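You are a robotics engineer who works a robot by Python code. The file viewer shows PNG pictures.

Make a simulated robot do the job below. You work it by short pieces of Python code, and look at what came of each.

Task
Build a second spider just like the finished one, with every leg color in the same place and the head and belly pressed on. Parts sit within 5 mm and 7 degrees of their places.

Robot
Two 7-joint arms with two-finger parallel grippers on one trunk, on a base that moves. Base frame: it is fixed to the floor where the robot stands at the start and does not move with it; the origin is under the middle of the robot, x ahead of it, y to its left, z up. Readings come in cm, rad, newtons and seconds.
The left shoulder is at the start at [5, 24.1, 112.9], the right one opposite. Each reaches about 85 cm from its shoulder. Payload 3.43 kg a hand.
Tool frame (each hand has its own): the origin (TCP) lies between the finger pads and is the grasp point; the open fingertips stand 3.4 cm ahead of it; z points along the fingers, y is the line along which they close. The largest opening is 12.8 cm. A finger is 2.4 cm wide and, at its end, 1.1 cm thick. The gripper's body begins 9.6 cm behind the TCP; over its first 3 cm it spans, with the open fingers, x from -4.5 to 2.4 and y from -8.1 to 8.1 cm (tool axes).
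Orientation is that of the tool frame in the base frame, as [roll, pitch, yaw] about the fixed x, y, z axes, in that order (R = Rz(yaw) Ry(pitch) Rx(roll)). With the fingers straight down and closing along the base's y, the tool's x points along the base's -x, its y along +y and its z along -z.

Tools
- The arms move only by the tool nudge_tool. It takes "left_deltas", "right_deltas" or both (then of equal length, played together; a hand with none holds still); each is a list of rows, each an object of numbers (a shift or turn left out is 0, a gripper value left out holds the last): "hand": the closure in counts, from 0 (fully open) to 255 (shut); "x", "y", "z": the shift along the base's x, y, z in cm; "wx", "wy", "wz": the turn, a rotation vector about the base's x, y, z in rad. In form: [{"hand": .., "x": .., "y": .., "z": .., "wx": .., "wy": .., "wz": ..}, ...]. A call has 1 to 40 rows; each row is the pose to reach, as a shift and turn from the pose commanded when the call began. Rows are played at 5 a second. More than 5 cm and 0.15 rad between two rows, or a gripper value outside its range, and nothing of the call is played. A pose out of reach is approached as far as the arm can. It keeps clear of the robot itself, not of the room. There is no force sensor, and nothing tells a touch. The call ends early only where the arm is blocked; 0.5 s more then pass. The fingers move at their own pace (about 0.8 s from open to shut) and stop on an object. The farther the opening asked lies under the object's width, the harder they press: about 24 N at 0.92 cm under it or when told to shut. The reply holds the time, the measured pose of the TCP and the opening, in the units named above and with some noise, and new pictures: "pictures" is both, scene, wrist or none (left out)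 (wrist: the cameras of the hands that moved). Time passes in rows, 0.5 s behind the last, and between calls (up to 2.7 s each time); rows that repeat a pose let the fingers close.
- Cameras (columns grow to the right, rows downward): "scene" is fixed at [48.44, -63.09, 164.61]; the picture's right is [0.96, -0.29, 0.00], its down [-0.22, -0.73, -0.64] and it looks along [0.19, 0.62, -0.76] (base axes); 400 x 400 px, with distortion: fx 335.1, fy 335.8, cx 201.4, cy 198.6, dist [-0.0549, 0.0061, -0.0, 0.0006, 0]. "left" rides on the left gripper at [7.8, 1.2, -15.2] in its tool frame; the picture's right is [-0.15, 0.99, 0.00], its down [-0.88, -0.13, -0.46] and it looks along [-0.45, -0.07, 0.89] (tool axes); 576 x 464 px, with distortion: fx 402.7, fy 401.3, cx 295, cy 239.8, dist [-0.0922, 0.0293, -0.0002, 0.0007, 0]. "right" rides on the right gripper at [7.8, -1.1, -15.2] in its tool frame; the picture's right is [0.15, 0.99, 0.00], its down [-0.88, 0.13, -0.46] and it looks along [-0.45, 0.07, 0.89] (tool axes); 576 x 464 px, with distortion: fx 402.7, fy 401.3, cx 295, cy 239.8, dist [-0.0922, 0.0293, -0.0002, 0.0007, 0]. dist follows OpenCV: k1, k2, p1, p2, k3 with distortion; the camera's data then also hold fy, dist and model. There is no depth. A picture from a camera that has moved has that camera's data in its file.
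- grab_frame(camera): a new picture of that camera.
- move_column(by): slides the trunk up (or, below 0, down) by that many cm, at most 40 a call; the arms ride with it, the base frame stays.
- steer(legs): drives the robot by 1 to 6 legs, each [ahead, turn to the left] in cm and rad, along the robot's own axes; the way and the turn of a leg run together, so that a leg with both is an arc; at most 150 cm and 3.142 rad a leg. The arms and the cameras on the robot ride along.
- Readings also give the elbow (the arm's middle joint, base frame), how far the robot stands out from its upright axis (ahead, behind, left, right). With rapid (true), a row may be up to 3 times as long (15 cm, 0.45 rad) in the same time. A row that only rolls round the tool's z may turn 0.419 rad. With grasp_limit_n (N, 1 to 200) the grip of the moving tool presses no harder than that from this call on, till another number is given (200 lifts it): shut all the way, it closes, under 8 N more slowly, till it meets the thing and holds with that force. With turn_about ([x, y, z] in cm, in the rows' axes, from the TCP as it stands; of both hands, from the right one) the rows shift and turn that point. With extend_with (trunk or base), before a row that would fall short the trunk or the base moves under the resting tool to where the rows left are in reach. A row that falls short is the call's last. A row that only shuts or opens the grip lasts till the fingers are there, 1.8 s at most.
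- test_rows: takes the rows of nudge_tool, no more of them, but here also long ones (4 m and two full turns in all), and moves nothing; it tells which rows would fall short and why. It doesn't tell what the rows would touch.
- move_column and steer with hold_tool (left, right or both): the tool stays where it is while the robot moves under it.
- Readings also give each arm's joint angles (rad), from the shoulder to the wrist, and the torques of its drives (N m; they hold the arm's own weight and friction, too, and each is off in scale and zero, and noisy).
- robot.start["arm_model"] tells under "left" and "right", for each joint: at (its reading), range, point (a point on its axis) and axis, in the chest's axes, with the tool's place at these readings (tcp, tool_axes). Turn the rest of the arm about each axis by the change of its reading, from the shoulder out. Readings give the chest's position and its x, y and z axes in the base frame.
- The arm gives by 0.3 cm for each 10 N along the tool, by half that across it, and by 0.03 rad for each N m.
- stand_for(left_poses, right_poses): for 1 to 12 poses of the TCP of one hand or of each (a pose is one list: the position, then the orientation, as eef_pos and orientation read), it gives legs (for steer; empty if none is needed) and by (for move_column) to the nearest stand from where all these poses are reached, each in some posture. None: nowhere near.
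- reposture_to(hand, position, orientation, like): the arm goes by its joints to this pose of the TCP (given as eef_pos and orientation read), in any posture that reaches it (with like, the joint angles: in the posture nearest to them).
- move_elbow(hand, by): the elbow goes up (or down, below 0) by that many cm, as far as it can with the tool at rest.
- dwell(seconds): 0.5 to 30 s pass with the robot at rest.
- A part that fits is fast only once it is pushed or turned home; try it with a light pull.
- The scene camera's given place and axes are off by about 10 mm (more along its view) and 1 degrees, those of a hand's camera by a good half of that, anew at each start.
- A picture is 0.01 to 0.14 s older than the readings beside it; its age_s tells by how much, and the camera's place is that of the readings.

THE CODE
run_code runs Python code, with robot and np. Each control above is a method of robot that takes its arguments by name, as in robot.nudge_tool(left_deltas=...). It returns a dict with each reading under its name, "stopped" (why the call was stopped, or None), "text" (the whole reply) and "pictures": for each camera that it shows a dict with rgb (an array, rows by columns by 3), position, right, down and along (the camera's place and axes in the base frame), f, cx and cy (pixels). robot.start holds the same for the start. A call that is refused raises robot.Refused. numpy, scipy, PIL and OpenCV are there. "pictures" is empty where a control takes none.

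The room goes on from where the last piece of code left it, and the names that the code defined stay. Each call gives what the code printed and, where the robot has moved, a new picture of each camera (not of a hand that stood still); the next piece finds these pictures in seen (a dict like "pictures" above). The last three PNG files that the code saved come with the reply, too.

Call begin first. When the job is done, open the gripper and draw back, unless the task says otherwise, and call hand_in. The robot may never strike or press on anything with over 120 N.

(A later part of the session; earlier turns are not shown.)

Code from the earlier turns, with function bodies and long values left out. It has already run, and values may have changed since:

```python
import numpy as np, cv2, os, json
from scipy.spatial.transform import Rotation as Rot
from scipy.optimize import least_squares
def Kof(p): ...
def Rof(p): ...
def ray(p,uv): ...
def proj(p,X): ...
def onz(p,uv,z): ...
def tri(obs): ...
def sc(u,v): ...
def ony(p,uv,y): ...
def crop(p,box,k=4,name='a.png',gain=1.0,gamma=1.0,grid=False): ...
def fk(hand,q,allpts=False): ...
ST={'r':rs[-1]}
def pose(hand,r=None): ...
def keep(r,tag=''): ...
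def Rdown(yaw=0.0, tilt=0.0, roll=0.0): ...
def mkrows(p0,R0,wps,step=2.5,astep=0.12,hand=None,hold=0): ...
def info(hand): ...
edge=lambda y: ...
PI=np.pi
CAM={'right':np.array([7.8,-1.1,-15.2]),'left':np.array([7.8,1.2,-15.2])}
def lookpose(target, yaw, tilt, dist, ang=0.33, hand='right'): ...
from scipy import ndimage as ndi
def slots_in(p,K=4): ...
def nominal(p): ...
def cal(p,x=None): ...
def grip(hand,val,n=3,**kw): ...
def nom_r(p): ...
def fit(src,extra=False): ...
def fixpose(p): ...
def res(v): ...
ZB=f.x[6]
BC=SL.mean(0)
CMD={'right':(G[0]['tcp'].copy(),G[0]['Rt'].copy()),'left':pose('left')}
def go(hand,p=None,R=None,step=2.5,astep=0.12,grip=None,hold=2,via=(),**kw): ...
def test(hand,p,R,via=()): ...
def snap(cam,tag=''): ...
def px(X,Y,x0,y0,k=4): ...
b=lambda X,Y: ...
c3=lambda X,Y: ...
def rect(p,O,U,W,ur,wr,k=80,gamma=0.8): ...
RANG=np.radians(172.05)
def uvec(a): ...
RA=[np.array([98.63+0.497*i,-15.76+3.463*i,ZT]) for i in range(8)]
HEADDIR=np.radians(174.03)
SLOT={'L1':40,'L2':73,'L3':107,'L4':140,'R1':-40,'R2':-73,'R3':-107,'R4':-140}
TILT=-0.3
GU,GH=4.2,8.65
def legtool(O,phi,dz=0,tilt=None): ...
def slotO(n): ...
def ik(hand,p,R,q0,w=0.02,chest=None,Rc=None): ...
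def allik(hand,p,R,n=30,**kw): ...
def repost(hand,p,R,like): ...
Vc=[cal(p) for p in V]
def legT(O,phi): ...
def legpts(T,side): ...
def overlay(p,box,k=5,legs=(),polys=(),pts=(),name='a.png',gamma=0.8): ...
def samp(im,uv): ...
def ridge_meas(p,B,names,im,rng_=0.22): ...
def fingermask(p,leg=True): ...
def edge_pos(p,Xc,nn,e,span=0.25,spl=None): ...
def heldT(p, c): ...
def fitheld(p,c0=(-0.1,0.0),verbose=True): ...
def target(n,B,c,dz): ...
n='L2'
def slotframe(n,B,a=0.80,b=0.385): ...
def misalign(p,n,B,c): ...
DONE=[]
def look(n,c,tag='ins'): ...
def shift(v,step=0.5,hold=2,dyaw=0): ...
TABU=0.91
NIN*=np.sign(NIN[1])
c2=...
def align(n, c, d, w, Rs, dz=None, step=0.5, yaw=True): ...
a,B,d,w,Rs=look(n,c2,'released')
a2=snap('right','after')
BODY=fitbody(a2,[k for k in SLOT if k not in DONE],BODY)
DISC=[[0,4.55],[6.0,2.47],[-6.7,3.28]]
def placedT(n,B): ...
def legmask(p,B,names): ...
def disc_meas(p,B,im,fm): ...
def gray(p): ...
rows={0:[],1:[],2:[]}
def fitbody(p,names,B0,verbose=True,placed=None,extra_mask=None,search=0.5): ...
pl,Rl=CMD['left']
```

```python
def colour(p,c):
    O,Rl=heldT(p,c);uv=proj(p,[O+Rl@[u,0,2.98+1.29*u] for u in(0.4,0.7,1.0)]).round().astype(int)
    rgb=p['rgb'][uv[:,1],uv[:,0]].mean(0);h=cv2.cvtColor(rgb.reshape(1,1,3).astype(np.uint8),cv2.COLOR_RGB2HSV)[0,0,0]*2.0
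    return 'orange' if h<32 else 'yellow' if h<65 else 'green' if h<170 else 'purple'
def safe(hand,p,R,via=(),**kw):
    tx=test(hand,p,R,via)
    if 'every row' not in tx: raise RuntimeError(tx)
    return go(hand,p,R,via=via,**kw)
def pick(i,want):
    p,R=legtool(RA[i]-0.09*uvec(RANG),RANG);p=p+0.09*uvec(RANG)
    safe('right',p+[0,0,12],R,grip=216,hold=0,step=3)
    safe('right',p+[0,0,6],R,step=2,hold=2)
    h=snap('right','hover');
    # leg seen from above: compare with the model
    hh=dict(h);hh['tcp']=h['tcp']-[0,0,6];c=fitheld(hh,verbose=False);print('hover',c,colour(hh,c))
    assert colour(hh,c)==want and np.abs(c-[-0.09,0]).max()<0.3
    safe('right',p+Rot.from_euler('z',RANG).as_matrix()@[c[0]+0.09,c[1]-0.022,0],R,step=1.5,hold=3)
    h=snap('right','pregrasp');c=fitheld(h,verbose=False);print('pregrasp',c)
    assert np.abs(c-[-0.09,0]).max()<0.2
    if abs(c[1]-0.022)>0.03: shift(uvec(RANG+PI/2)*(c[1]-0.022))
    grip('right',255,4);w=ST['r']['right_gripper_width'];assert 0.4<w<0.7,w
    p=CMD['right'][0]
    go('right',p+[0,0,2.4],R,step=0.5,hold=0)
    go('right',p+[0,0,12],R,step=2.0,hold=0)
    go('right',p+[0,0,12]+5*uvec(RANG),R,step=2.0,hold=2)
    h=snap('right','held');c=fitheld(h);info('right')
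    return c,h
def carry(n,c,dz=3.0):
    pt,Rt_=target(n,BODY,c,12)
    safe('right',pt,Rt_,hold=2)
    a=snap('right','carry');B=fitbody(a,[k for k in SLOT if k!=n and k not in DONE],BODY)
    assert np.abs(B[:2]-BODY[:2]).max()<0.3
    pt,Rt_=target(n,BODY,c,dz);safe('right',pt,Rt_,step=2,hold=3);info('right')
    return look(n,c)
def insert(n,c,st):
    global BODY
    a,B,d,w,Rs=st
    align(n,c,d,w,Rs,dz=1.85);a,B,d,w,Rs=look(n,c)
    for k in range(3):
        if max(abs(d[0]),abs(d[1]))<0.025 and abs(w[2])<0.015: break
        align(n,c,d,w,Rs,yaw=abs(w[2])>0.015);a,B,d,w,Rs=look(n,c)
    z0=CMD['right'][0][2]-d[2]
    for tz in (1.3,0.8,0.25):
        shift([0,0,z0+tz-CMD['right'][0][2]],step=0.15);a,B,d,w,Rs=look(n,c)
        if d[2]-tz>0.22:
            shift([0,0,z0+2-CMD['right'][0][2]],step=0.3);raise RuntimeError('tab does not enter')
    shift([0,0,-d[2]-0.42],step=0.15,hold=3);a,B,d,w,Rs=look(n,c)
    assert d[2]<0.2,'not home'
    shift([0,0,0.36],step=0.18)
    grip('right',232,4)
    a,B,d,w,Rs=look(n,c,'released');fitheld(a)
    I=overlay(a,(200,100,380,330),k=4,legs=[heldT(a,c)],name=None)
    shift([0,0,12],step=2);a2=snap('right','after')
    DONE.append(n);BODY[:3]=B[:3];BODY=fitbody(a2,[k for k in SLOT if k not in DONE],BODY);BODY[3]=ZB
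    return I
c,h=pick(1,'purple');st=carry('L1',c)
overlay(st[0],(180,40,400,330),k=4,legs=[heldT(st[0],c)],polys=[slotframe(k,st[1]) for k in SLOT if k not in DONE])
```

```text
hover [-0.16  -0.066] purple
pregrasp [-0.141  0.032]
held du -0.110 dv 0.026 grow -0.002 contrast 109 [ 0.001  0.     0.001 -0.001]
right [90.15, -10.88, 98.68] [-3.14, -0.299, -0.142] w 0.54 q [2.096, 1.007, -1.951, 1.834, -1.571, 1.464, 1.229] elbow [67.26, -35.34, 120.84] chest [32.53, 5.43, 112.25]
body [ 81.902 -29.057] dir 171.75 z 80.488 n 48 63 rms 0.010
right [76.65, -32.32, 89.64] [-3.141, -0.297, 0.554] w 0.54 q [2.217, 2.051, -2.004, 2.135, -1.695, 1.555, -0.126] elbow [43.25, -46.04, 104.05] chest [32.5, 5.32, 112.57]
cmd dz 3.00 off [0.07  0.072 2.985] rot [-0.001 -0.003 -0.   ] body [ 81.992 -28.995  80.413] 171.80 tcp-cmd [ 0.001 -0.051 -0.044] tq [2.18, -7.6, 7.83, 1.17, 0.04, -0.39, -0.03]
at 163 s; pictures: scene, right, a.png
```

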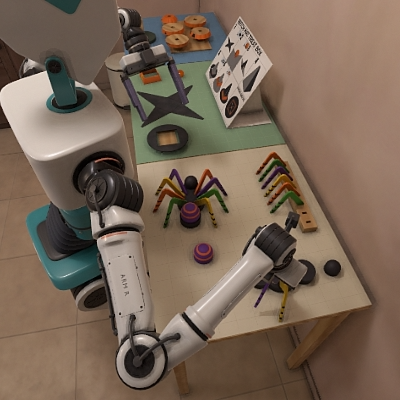

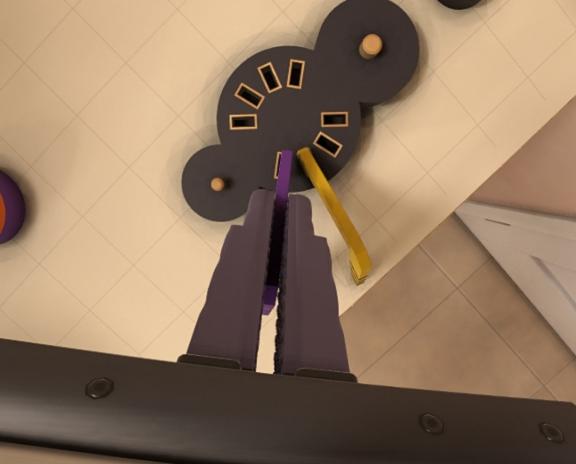

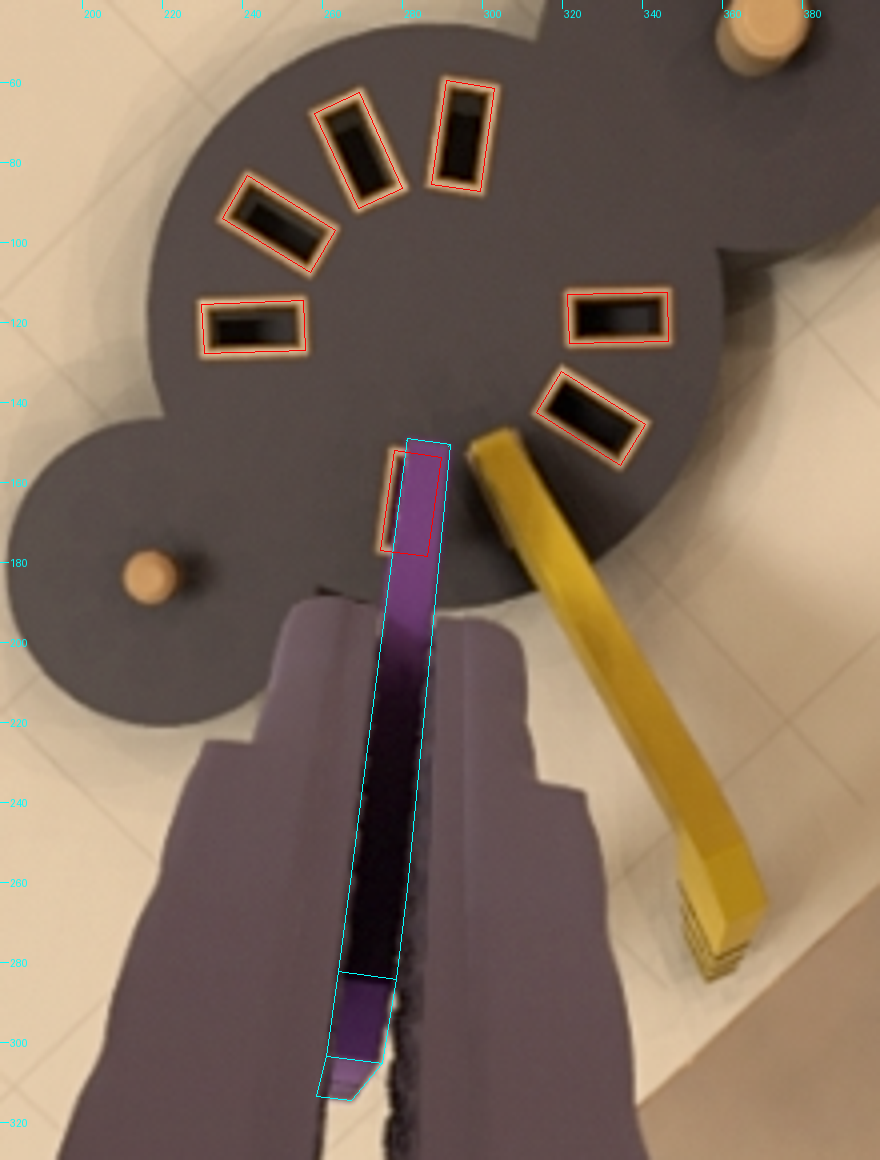

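```python
insert('L1',c,st).save('a.png')
```

```text
cmd dz 1.87 off [-0.043 -0.001  1.906] rot [-0.    -0.003  0.   ] body [ 81.894 -28.991  80.456] 171.85 tcp-cmd [-0.056 -0.026  0.057] tq [1.36, -6.91, 7.04, 1.38, -0.12, -0.56, -0.03]
cmd dz 1.87 off [-0.021 -0.025  1.869] rot [-0.    -0.003 -0.   ] body [ 81.906 -28.996  80.459] 171.80 tcp-cmd [-0.042  0.007  0.022] tq [1.92, -7.23, 7.57, 1.05, -0.03, -0.41, -0.02]
cmd dz 1.30 off [ 0.075 -0.051  1.343] rot [ 0.001 -0.002 -0.   ] body [ 81.969 -29.14   80.513] 171.81 tcp-cmd [-0.087 -0.163  0.114] tq [1.77, -7.26, 7.53, 1.32, -0.01, -0.31, -0.04]
cmd dz 0.80 off [ 0.037 -0.038  0.802] rot [ 0.001 -0.003 -0.   ] body [ 81.926 -29.046  80.461] 171.79 tcp-cmd [-0.084 -0.056  0.025] tq [1.91, -6.9, 7.59, 1.31, 0.03, -0.36, -0.04]
cmd dz 0.25 off [ 0.036 -0.038  0.272] rot [ 0.001 -0.003 -0.   ] body [ 81.975 -29.092  80.526] 171.82 tcp-cmd [-0.035 -0.102  0.111] tq [1.83, -7.15, 7.51, 1.41, 0.04, -0.38, -0.05]
  off target right [-0.076  0.037  0.425] [-0.002  0.001 -0.   ]
cmd dz -0.45 off [ 0.    -0.035 -0.004] rot [ 0.002 -0.001 -0.   ] body [ 81.943 -28.974  80.455] 171.93 tcp-cmd [-0.038  0.021  0.45 ] tq [0.19, -6.16, 4.34, 0.79, -0.1, -0.11, -0.08]
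cmd dz -0.09 off [ 0.002 -0.037 -0.101] rot [ 0.002 -0.002 -0.   ] body [ 81.925 -28.97   80.407] 171.90 tcp-cmd [-0.056  0.028 -0.053] tq [1.74, -7.22, 7.62, 1.47, -0.01, -0.43, -0.05]
held du -0.030 dv -0.028 grow 0.077 contrast 61 [-0.002 -0.001  0.002  0.002]
body [ 81.938 -29.073] dir 171.83 z 80.369 n 48 62 rms 0.010
at 174 s; pictures: scene, right, a.png
```

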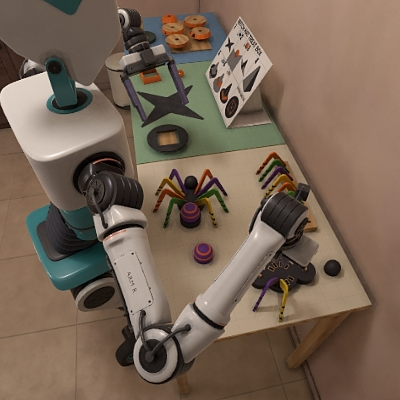

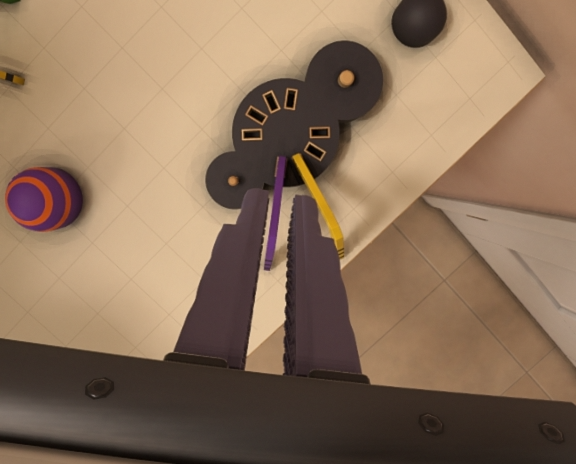

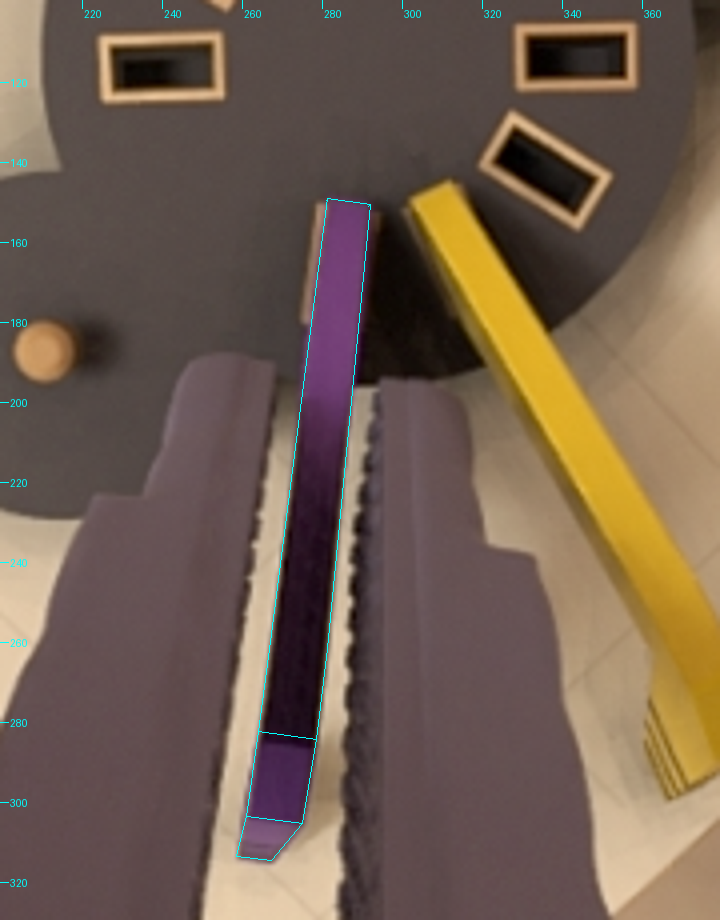

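```python
c,h=pick(2,'green');st=carry('L4',c)
overlay(st[0],(180,40,400,330),k=4,legs=[heldT(st[0],c)],polys=[slotframe(k,st[1]) for k in SLOT if k not in DONE])
```

```text
hover [-0.096  0.024] green
pregrasp [-0.173  0.011]
held du -0.143 dv 0.023 grow -0.006 contrast 121 [-0.001  0.003 -0.001 -0.001]
right [90.52, -7.57, 98.69] [-3.139, -0.297, -0.143] w 0.55 q [2.089, 0.899, -1.963, 1.789, -1.545, 1.44, 1.29] elbow [68.87, -32.99, 122.06] chest [32.55, 5.34, 112.24]
body [ 82.037 -29.016] dir 171.86 z 80.410 n 40 63 rms 0.015
right [86.21, -33.78, 89.54] [3.141, -0.296, 2.303] w 0.55 q [1.831, 1.363, -1.911, 1.255, -1.239, 1.662, -2.119] elbow [60.99, -42.31, 114.1] chest [32.53, 5.43, 112.51]
cmd dz 3.00 off [ 0.116 -0.121  2.99 ] rot [ 0.001 -0.002  0.002] body [ 82.003 -28.977  80.457] 171.82 tcp-cmd [ 0.044 -0.059  0.005] tq [7.62, -3.13, 7.71, -0.85, 0.29, 0.38, -0.04]
at 191 s; pictures: scene, right, a.png
```

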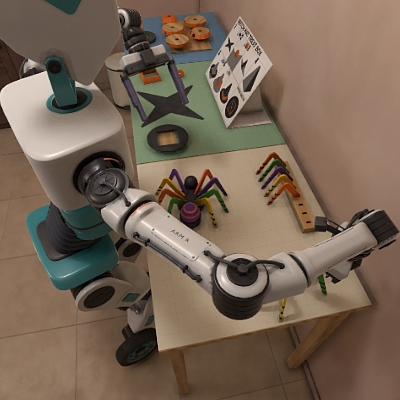

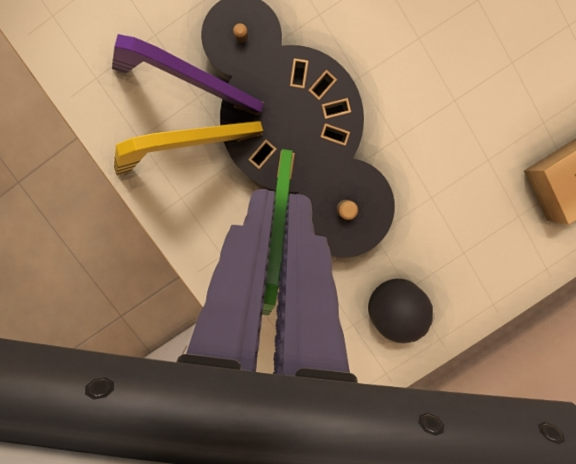

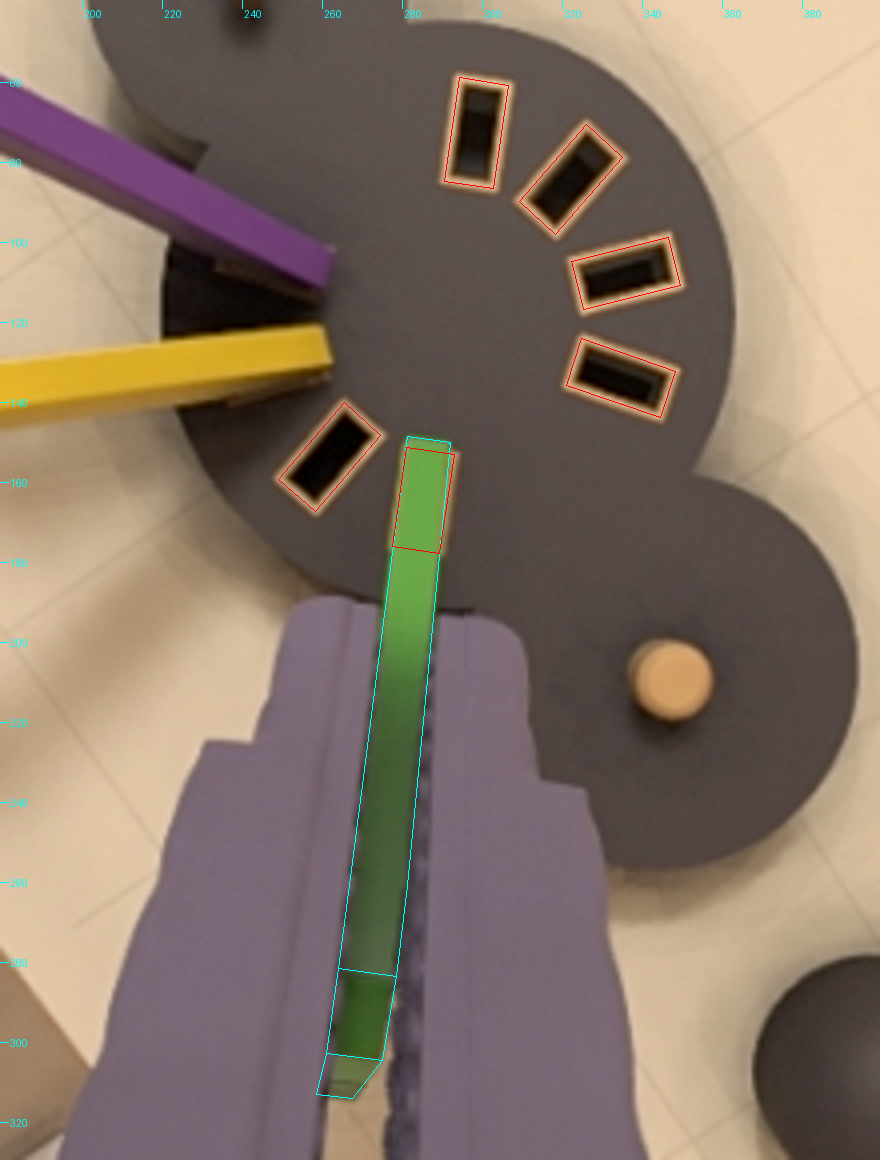

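```python
insert('L4',c,st).save('a.png')
c,h=pick(3,'orange');st=carry('L3',c)
overlay(st[0],(180,40,400,330),k=4,legs=[heldT(st[0],c)],polys=[slotframe(k,st[1]) for k in SLOT if k not in DONE],name='b.png')
```

```text
cmd dz 1.86 off [-0.037 -0.088  1.937] rot [ 0.001 -0.002  0.002] body [ 82.149 -29.054  80.395] 171.83 tcp-cmd [ 0.104 -0.162  0.03 ] tq [6.86, -3.31, 7.68, -0.89, 0.33, 0.15, -0.09]
cmd dz 1.86 off [0.011 0.06  1.903] rot [ 0.002 -0.002  0.002] body [ 81.988 -29.034  80.425] 171.90 tcp-cmd [ 0.002 -0.112  0.023] tq [7.46, -2.74, 7.66, -0.64, 0.28, 0.24, -0.03]
cmd dz 1.86 off [0.008 0.058 1.908] rot [ 0.002 -0.002  0.002] body [ 81.991 -29.035  80.42 ] 171.90 tcp-cmd [ 0.054 -0.08   0.023] tq [7.63, -3.05, 7.47, -0.88, 0.27, 0.27, -0.04]
cmd dz 1.86 off [-0.027 -0.081  1.922] rot [ 0.001 -0.003  0.002] body [ 82.007 -29.041  80.445] 171.82 tcp-cmd [-0.016 -0.12   0.066] tq [7.43, -3.95, 7.55, -0.92, 0.27, 0.3, -0.05]
cmd dz 1.24 off [-0.019 -0.05   1.305] rot [ 0.001 -0.002  0.002] body [ 82.076 -29.028  80.412] 171.82 tcp-cmd [ 0.082 -0.096  0.036] tq [7.44, -2.38, 7.41, -0.86, 0.22, 0.35, -0.01]
cmd dz 0.74 off [-0.012 -0.041  0.807] rot [ 0.001 -0.003  0.002] body [ 82.016 -29.04   80.5  ] 171.85 tcp-cmd [ 0.031 -0.103  0.128] tq [7.79, -2.63, 7.63, -0.59, 0.24, 0.42, -0.04]
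cmd dz 0.19 off [-0.005 -0.034  0.178] rot [ 0.001 -0.002  0.002] body [ 81.974 -29.002  80.383] 171.84 tcp-cmd [ 0.004 -0.063 -0.069] tq [7.34, -3.06, 7.52, -1.06, 0.26, 0.29, 0.0]
  off target right [0.132 0.025 0.44 ] [ 0.003 -0.003  0.003]
cmd dz -0.41 off [-0.025 -0.031 -0.014] rot [0.005 0.    0.003] body [ 82.038 -29.021  80.515] 171.72 tcp-cmd [ 0.04  -0.102  0.461] tq [4.82, -2.13, 4.37, 0.01, 0.02, 0.29, -0.06]
cmd dz -0.05 off [-0.025 -0.04  -0.011] rot [ 0.002 -0.004  0.003] body [ 82.041 -29.023  80.472] 171.77 tcp-cmd [ 0.035 -0.077  0.075] tq [7.27, -3.14, 7.62, -0.73, 0.27, 0.26, -0.06]
held du -0.071 dv 0.056 grow 0.054 contrast 90 [-0.013  0.021 -0.006 -0.001]
body [ 81.9   -29.006] dir 171.76 z 80.449 n 40 62 rms 0.009
hover [-0.096  0.091] orange
pregrasp [-0.111 -0.006]
held du -0.107 dv 0.025 grow -0.002 contrast 115 [ 0.001  0.     0.001 -0.002]
right [91.1, -4.21, 98.67] [3.138, -0.298, -0.137] w 0.55 q [2.1, 0.777, -2.007, 1.723, -1.504, 1.396, 1.325] elbow [70.23, -29.81, 123.54] chest [32.49, 5.37, 112.39]
body [ 82.055 -28.986] dir 171.80 z 80.462 n 32 61 rms 0.010
right [82.81, -35.08, 89.58] [3.141, -0.296, 1.718] w 0.55 q [1.943, 1.621, -1.93, 1.506, -1.293, 1.571, -1.531] elbow [54.09, -45.57, 111.86] chest [32.49, 5.37, 112.39]
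cmd dz 3.00 off [ 0.114 -0.014  2.944] rot [-0.001 -0.003 -0.005] body [ 81.886 -29.018  80.476] 171.75 tcp-cmd [-0.027 -0.107 -0.019] tq [5.6, -5.37, 8.61, -0.31, 0.32, 0.12, -0.03]
at 222 s; pictures: scene, right, a.png, b.png
```

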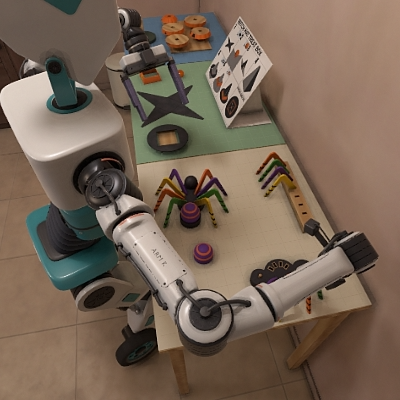

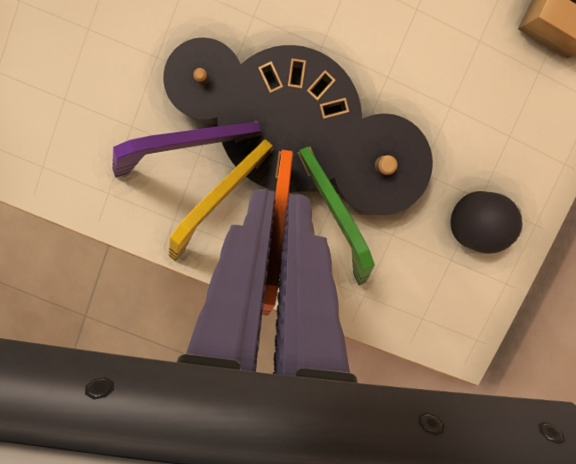

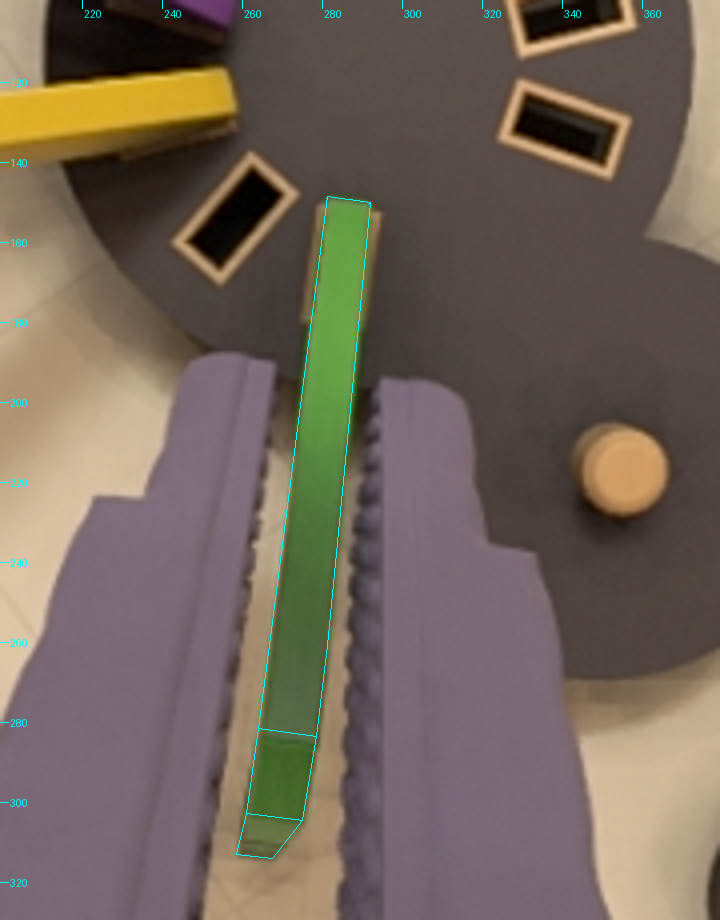

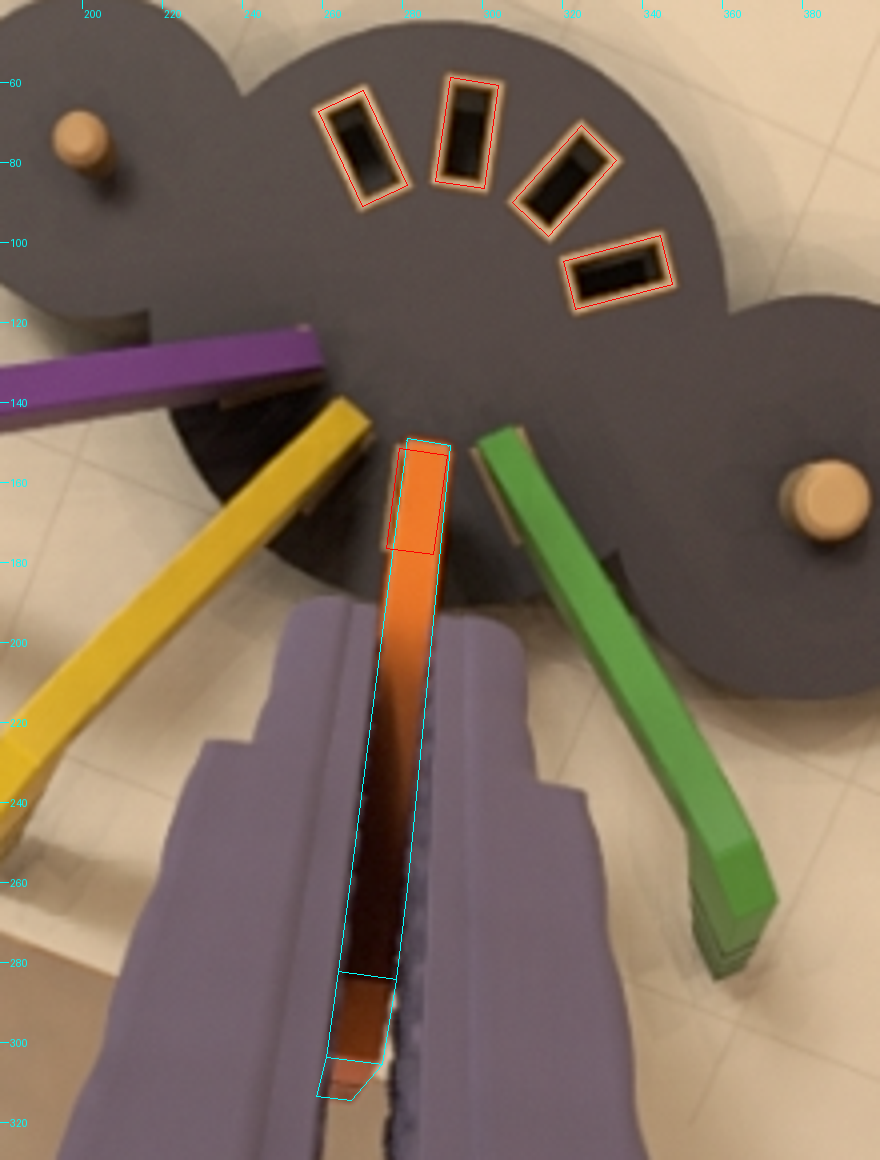

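```python
def insert(n,c,st):
    global BODY
    a,B,d,w,Rs=st
    align(n,c,d*[0.7,0.7,1],w,Rs,dz=1.85);a,B,d,w,Rs=look(n,c)
    for k in range(3):
        if max(abs(d[0]),abs(d[1]))<0.05 and abs(w[2])<0.015: break
        align(n,c,d*0.7,w,Rs,yaw=abs(w[2])>0.015);a,B,d,w,Rs=look(n,c)
    z0=CMD['right'][0][2]-d[2]
    for tz in (1.3,0.8,0.25):
        shift([0,0,z0+tz-CMD['right'][0][2]],step=0.15);a,B,d,w,Rs=look(n,c)
        if d[2]-tz>0.22:
            shift([0,0,z0+2-CMD['right'][0][2]],step=0.3);raise RuntimeError('tab does not enter')
    shift([0,0,-d[2]-0.42],step=0.15,hold=3);a,B,d,w,Rs=look(n,c)
    assert d[2]<0.2,'not home'
    shift([0,0,0.36],step=0.18)
    grip('right',232,4)
    a,B,d,w,Rs=look(n,c,'released');fitheld(a)
    I=overlay(a,(200,100,380,330),k=4,legs=[heldT(a,c)],name=None)
    shift([0,0,12],step=2);a2=snap('right','after')
    DONE.append(n);BODY[:3]=B[:3];BODY=fitbody(a2,[k for k in SLOT if k not in DONE],BODY);BODY[3]=ZB
    return I
insert('L3',c,st).save('a.png')
qB2=np.array([1.8,1.0,-1.9,1.7,1.4,-1.4,-2.0])
for i in (4,7):
    for dz in (0,12): print('rack',i,dz,*ik('right',*legtool(RA[i],RANG,dz),qB2))
for n in ('R1','R2','R3','R4'):
    for dz in (0,12):
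        q=qB2.copy();q[6]=-2.3-np.radians(SLOT[n])
        print(n,dz,*ik('right',*target(n,BODY,c,dz),q))
```

```text
cmd dz 1.91 off [ 0.029 -0.067  1.932] rot [ 0.    -0.003  0.005] body [ 81.967 -29.039  80.415] 171.77 tcp-cmd [ 0.005 -0.134  0.002] tq [5.03, -4.64, 8.44, 0.15, 0.3, 0.08, -0.01]
cmd dz 1.91 off [ 0.036 -0.081  1.94 ] rot [ 0.    -0.003  0.004] body [ 81.969 -29.039  80.407] 171.75 tcp-cmd [-0.051 -0.17   0.001] tq [5.2, -5.03, 8.32, -0.13, 0.35, 0.04, -0.06]
cmd dz 1.91 off [-0.055 -0.035  1.926] rot [ 0.    -0.003  0.005] body [ 81.962 -28.99   80.481] 171.75 tcp-cmd [-0.081 -0.06   0.061] tq [4.79, -5.45, 8.45, -0.23, 0.38, 0.02, -0.07]
cmd dz 1.91 off [-0.017  0.055  1.929] rot [ 0.001 -0.003  0.005] body [ 81.883 -29.035  80.49 ] 171.79 tcp-cmd [-0.095 -0.093  0.072] tq [5.28, -4.5, 8.35, 0.11, 0.34, 0.05, -0.04]
cmd dz 1.28 off [-0.017  0.024  1.288] rot [-0.002 -0.002  0.005] body [ 81.908 -29.062  80.423] 171.77 tcp-cmd [-0.079 -0.125 -0.008] tq [4.96, -4.77, 8.46, -0.2, 0.35, -0.16, -0.07]
cmd dz 0.78 off [-0.02   0.021  0.814] rot [-0.    -0.003  0.005] body [ 81.971 -28.998  80.433] 171.76 tcp-cmd [-0.036 -0.057  0.03 ] tq [5.1, -5.02, 8.37, -0.23, 0.28, -0.02, -0.04]
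cmd dz 0.23 off [-0.021  0.007  0.268] rot [-0.    -0.003  0.005] body [ 81.876 -29.035  80.414] 171.80 tcp-cmd [-0.141 -0.092  0.016] tq [5.27, -4.43, 8.33, 0.17, 0.34, 0.04, -0.04]
  off target right [-0.053 -0.06   0.441] [ 0.002 -0.     0.001]
cmd dz -0.46 off [-0.02   0.035  0.019] rot [0.    0.001 0.005] body [ 81.925 -29.019  80.388] 171.82 tcp-cmd [-0.058 -0.098  0.414] tq [3.17, -4.85, 4.55, 0.35, -0.06, -0.69, -0.03]
cmd dz -0.10 off [-0.022  0.027 -0.079] rot [ 0.001 -0.002  0.005] body [ 81.908 -29.051  80.473] 171.80 tcp-cmd [-0.093 -0.114  0.051] tq [5.18, -3.91, 8.3, -0.33, 0.36, 0.06, -0.04]
held du -0.096 dv 0.022 grow 0.011 contrast 175 [ 0.004 -0.003  0.002 -0.003]
body [ 81.973 -29.039] dir 171.86 z 80.487 n 32 61 rms 0.010
rack 4 0 [ 1.576  0.678 -1.684  1.462  1.299 -1.365 -1.874] 4.895633401639642e-05 0.6423144079647738 6
rack 4 12 [ 1.898  0.651 -1.802  1.426  1.552 -1.469 -1.943] 7.509104609473116e-05 0.5382661531472182 6
rack 7 0 [ 1.563  0.34  -1.675  1.125  1.323 -1.375 -1.876] 9.582166682230736e-05 0.6324434514871351 6
rack 7 12 [ 1.841  0.314 -1.777  1.084  1.575 -1.474 -1.946] 0.00013712594404777792 0.5328339203439127 6
R1 0 [ 1.222  1.505 -1.339  2.276  1.196 -1.599 -1.223] 0.0007843969931535085 0.2372560742204297 4
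R1 12 [ 2.393  1.457 -2.105  2.235  1.522 -1.833 -1.29 ] 0.0014798941836793582 0.17369163049140735 6
R2 0 [ 1.797  1.259 -1.944  2.019  1.378 -1.634 -0.667] 0.00022817748229092698 0.37273966887928367 6
R2 12 [ 2.363  1.189 -2.217  1.983  1.658 -1.783 -0.745] 0.0006459090247103358 0.22380506910228504 6
R3 0 [ 1.828  1.113 -2.012  1.689  1.575 -1.638 -0.285] 0.00017995717027848726 0.3691874437444993 6
R3 12 [ 2.275  1.04  -2.246  1.654  1.798 -1.785 -0.354] 0.0006038493859799914 0.22238790765971417 6
R4 0 [ 1.799  1.067 -2.017  1.387  1.733 -1.651  0.023] 0.00020308543268705305 0.35581563521421256 6
R4 12 [ 2.208  0.991 -2.27   1.351  1.919 -1.809 -0.027] 0.0008266815758389532 0.19846088574249765 6
at 235 s; pictures: scene, right, a.png
```

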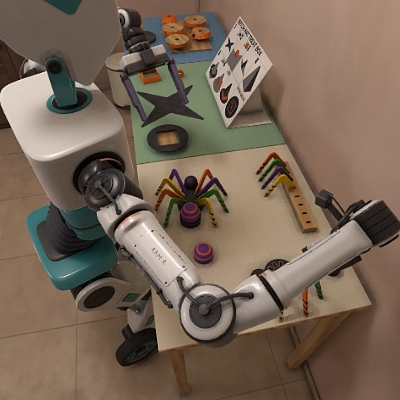

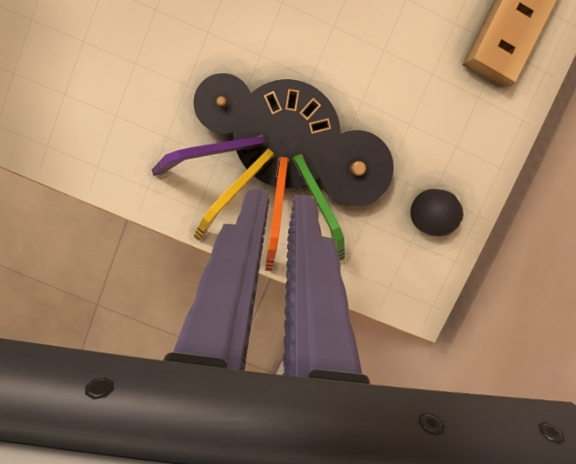

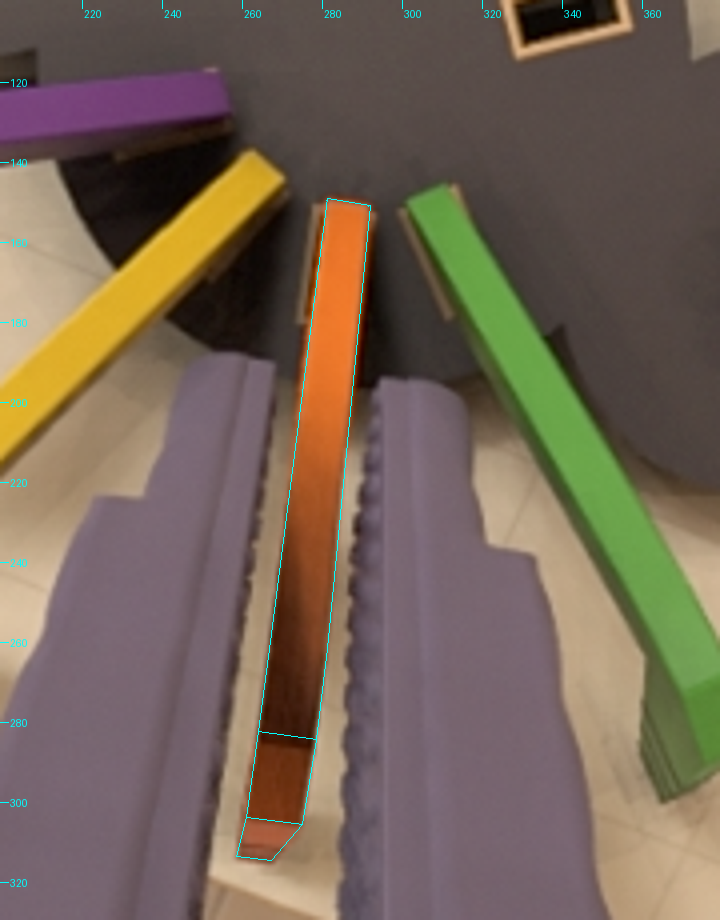

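```python
safe('right',[78,-26,103],Rdown(RANG,-0.1));info('right')
q1=np.array(ST['r']['right_joint angles']);q2=q1.copy();q2[4]+=PI;q2[5]*=-1;q2[6]-=PI;print(q1,q2)
ch=np.array(ST['r']['chest position']);Rc=np.array(ST['r']['chest axes']).T
for t in np.linspace(0,1,9):
    T,Rt=fk('right',q1+(q2-q1)*t);print(round(t,2),ch+Rc@T,ch+Rc@(T+Rt@CAM['right']))
```

```text
right [77.94, -25.98, 103.02] [3.139, -0.101, -0.14] w 1.16 q [1.944, 1.529, -1.463, 2.033, -1.421, 1.936, 0.962] elbow [56.15, -44.65, 113.9] chest [32.35, 5.37, 112.52]
[ 1.944  1.529 -1.463  2.033 -1.421  1.936  0.962] [ 1.944  1.529 -1.463  2.033  1.721 -1.936 -2.18 ]
0.0 [ 77.869 -25.934 103.089] [ 84.187 -25.666 118.997]
0.12 [ 77.923 -12.178 107.253] [ 83.219 -18.027 122.445]
0.25 [ 78.12   -3.558 118.341] [ 81.768 -16.236 129.25 ]
0.38 [ 82.027  -3.164 130.383] [ 81.818 -19.821 134.33 ]
0.5 [ 89.619  -9.226 136.171] [ 82.926 -24.963 135.354]
0.62 [ 96.792 -16.971 132.109] [ 84.266 -28.57  133.389]
0.75 [ 98.127 -22.265 120.68 ] [ 85.72  -29.726 129.817]
0.88 [ 90.974 -24.382 108.778] [ 86.466 -28.552 124.759]
1.0 [ 77.866 -25.933 103.088] [ 84.182 -25.662 118.998]
at 239 s; pictures: scene, right
```

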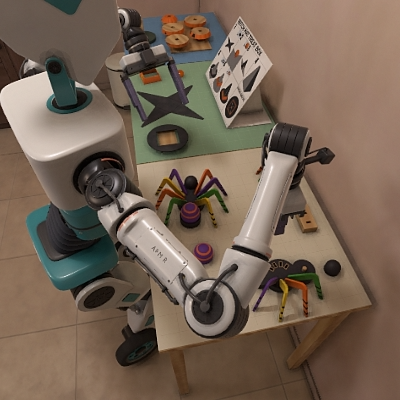

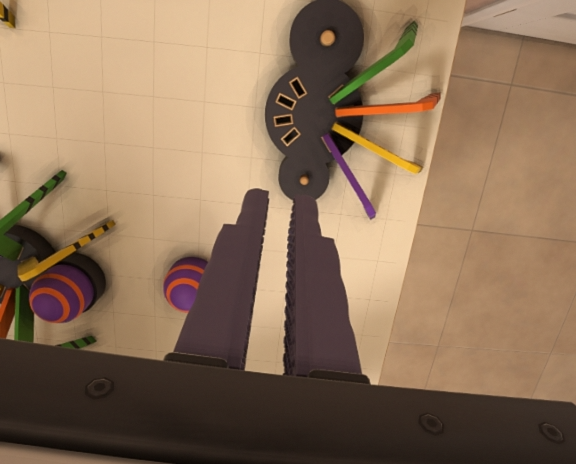

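```python
def fkw(q,hand='right'):
    ch=np.array(ST['r']['chest position']);Rc=np.array(ST['r']['chest axes']).T
    T,Rt=fk(hand,q);return ch+Rc@T,Rc@Rt
def flip(qhome):
    q1=np.array(ST['r']['right_joint angles']);sg=np.sign(q1[5])
    wps=[]
    for t in np.linspace(0,1,5)[1:]:
        q=q1.copy();q[5]=q1[5]+(sg*0.5-q1[5])*t;wps.append(fkw(q))
    print(wps[-1][0]);safe('right',*wps[-1],via=wps[:-1],step=3,astep=0.12);info('right')
    q1=np.array(ST['r']['right_joint angles']);q2=q1.copy();q2[4]+=PI*sg;q2[5]*=-1;q2[6]+=-PI if q1[6]>0 else PI
    print(q2,[fkw(q1+(q2-q1)*t)[0] for t in(0.25,.5,.75)])
    repost('right',*CMD['right'],q2)
    q1=np.array(ST['r']['right_joint angles']);wps=[]
    for t in np.linspace(0,1,5)[1:]:
        q=q1.copy();q[5]=q1[5]+(-sg*qhome-q1[5])*t;wps.append(fkw(q))
    print(wps[-1][0]);safe('right',*wps[-1],via=wps[:-1],step=3,astep=0.12);info('right')
safe('right',[76,-20,101],Rdown(RANG,-0.25));info('right')
flip(1.7)
```

```text
right [75.84, -19.87, 101.1] [-3.139, -0.25, -0.139] w 1.16 q [1.902, 1.499, -1.452, 2.307, -1.485, 1.805, 1.236] elbow [57.11, -44.44, 113.96] chest [32.34, 5.38, 112.52]
[ 81.769   0.928 119.801]
right [81.65, 0.99, 119.74] [-1.776, -0.558, -0.414] w 1.16 q [1.763, 1.499, -1.304, 2.311, -1.491, 0.513, 1.246] elbow [57.05, -44.28, 114.3] chest [32.34, 5.37, 112.52]
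[ 1.763  1.499 -1.304  2.311  1.651 -0.513 -1.896] [array([ 76.243,   3.442, 126.333]), array([ 78.69 ,   1.419, 131.464]), array([ 83.523,  -0.382, 128.331])]
right [81.59, 0.97, 119.94] [-1.777, -0.565, -0.42] w 1.16 q [1.866, 1.497, -1.396, 2.311, 1.648, -0.511, -1.89] elbow [57.15, -44.3, 113.62] chest [32.5, 5.26, 111.96]
err [-0.179  0.042  0.139]
[ 77.332 -17.649 101.396]
right [77.31, -17.67, 101.47] [-3.027, -0.308, -0.157] w 1.16 q [1.815, 1.499, -1.347, 2.311, 1.642, -1.702, -1.895] elbow [57.24, -44.39, 113.6] chest [32.51, 5.27, 111.96]
at 251 s; pictures: scene, right
```

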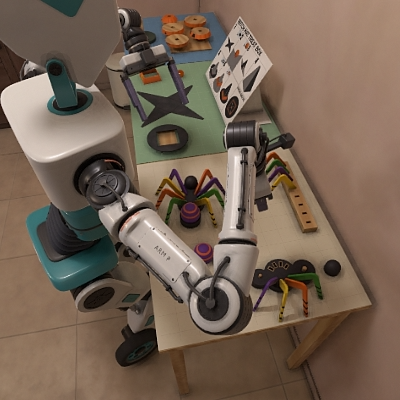

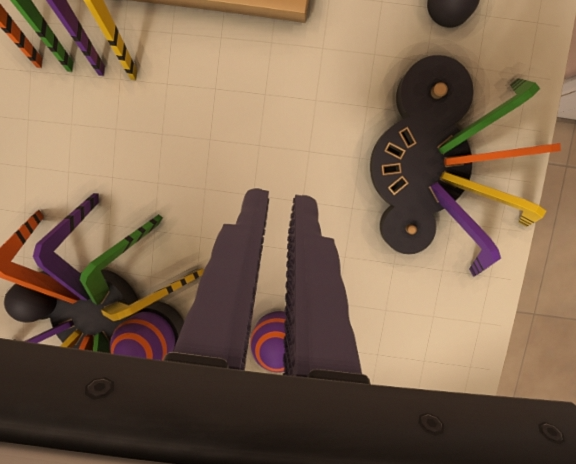

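```python
c,h=pick(4,'yellow');st=carry('R4',c)
overlay(st[0],(180,40,400,330),k=4,legs=[heldT(st[0],c)],polys=[slotframe(k,st[1]) for k in SLOT if k not in DONE],name='b.png')
```

```text
hover [-0.057  0.132] yellow
pregrasp [-0.183 -0.062]
held du -0.176 dv 0.022 grow -0.006 contrast 81 [-0.     0.003  0.    -0.004]
right [91.49, -0.54, 98.72] [3.142, -0.299, -0.14] w 0.57 q [1.761, 0.717, -1.548, 1.648, 1.431, -1.646, -1.791] elbow [73.2, -26.96, 116.69] chest [32.54, 5.37, 112.22]
body [ 81.997 -29.105] dir 171.82 z 80.571 n 24 58 rms 0.017
right [87.4, -25.7, 89.68] [3.142, -0.299, -2.588] w 0.57 q [1.84, 1.08, -1.965, 1.4, 1.731, -1.737, 0.028] elbow [67.48, -36.82, 115.75] chest [32.44, 5.45, 112.27]
cmd dz 3.00 off [-0.036 -0.129  2.909] rot [ 0.    -0.002  0.001] body [ 81.973 -28.992  80.527] 171.77 tcp-cmd [ 0.029 -0.095 -0.006] tq [10.35, -2.78, 7.4, -1.63, 0.0, -0.53, -0.04]
at 268 s; pictures: scene, right, b.png
```

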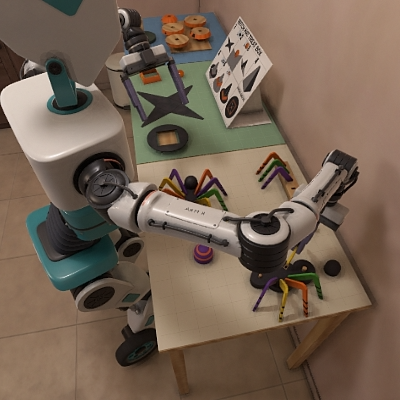

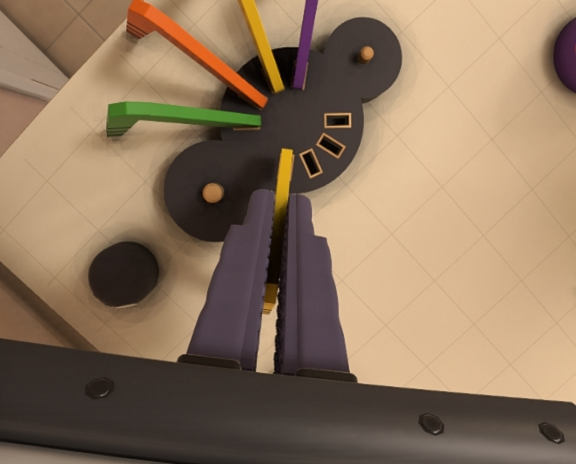

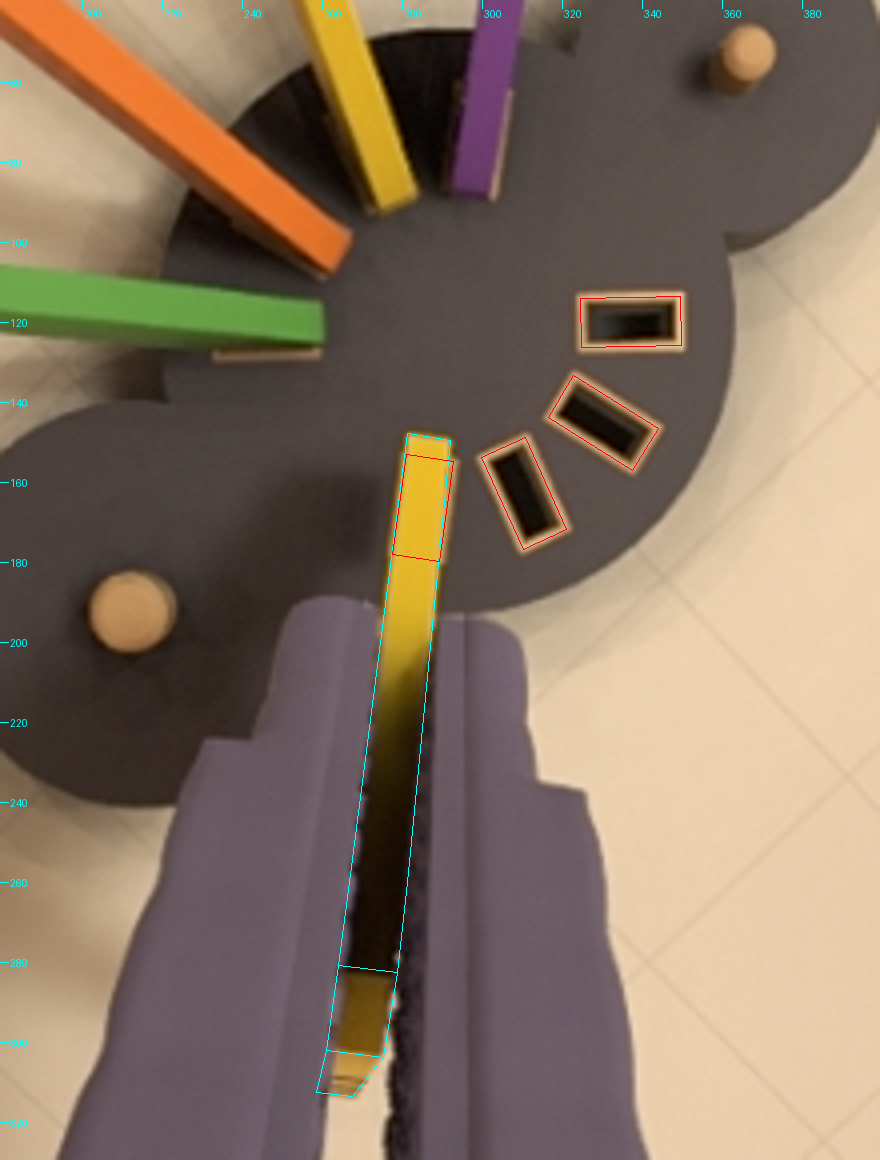

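```python
insert('R4',c,st).save('a.png')
c,h=pick(5,'purple');st=carry('R2',c)
overlay(st[0],(180,40,400,330),k=4,legs=[heldT(st[0],c)],polys=[slotframe(k,st[1]) for k in SLOT if k not in DONE],name='b.png')
```

```text
cmd dz 1.94 off [-0.096 -0.028  1.923] rot [ 0.001 -0.001  0.001] body [ 81.972 -28.997  80.469] 171.67 tcp-cmd [-0.034 -0.144  0.004] tq [10.03, -2.43, 7.72, -1.3, -0.06, -0.46, -0.07]
cmd dz 1.94 off [ 0.046 -0.04   1.918] rot [ 0.001 -0.001  0.001] body [ 82.022 -29.008  80.484] 171.74 tcp-cmd [ 0.091 -0.139  0.015] tq [9.77, -2.82, 7.64, -1.3, -0.07, -0.47, -0.05]
cmd dz 1.32 off [ 0.059 -0.041  1.334] rot [-0.    -0.001  0.001] body [ 81.965 -28.965  80.512] 171.70 tcp-cmd [ 0.042 -0.085  0.077] tq [10.06, -2.52, 7.63, -1.14, -0.04, -0.39, -0.04]
cmd dz 0.82 off [ 0.036 -0.037  0.845] rot [ 0.001 -0.001  0.001] body [ 81.986 -28.955  80.547] 171.74 tcp-cmd [ 0.045 -0.084  0.122] tq [10.01, -2.58, 7.59, -1.35, -0.05, -0.45, -0.04]
cmd dz 0.27 off [ 0.045 -0.025  0.295] rot [ 0.001 -0.001  0.001] body [ 81.974 -28.918  80.468] 171.73 tcp-cmd [ 0.034 -0.034  0.042] tq [10.4, -2.07, 7.73, -1.51, -0.04, -0.36, -0.07]
  off target right [0.08  0.071 0.521] [-0.001 -0.001 -0.001]
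cmd dz -0.44 off [ 0.046 -0.035 -0.007] rot [-0.002 -0.     0.002] body [ 82.002 -28.967  80.468] 171.69 tcp-cmd [ 0.061 -0.073  0.454] tq [8.0, -2.16, 5.95, -0.84, -0.02, 1.22, -0.04]
cmd dz -0.08 off [ 0.039 -0.039 -0.105] rot [-0.     0.     0.002] body [ 81.918 -28.979  80.468] 171.65 tcp-cmd [-0.015 -0.104 -0.006] tq [10.13, -2.07, 7.46, -1.37, -0.05, -0.42, -0.05]
held du -0.148 dv 0.062 grow 0.038 contrast 172 [ 0.02  -0.004 -0.008 -0.01 ]
body [ 82.026 -28.947] dir 171.64 z 80.524 n 24 55 rms 0.015
hover [-0.015 -0.012] purple
pregrasp [-0.157  0.168]
held du -0.013 dv 0.023 grow -0.007 contrast 137 [ 0.002 -0.002  0.001 -0.001]
right [91.86, 2.61, 98.57] [-3.14, -0.299, -0.139] w 0.55 q [1.913, 0.606, -1.773, 1.566, 1.557, -1.51, -1.763] elbow [73.02, -23.96, 120.73] chest [32.44, 5.39, 112.06]
body [ 81.921 -28.966] dir 171.73 z 80.424 n 15 58 rms 0.013
right [81.15, -22.74, 89.71] [-3.139, -0.3, -1.42] w 0.55 q [1.922, 1.26, -1.977, 2.028, 1.443, -1.695, -0.682] elbow [63.36, -40.66, 115.34] chest [32.53, 5.4, 112.23]
cmd dz 3.00 off [-0.092 -0.116  3.017] rot [-0.002  0.001  0.001] body [ 81.986 -28.925  80.481] 171.72 tcp-cmd [ 0.066 -0.045  0.043] tq [7.38, -3.37, 7.76, -1.03, -0.3, -0.39, -0.07]
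at 298 s; pictures: scene, right, a.png, b.png
```

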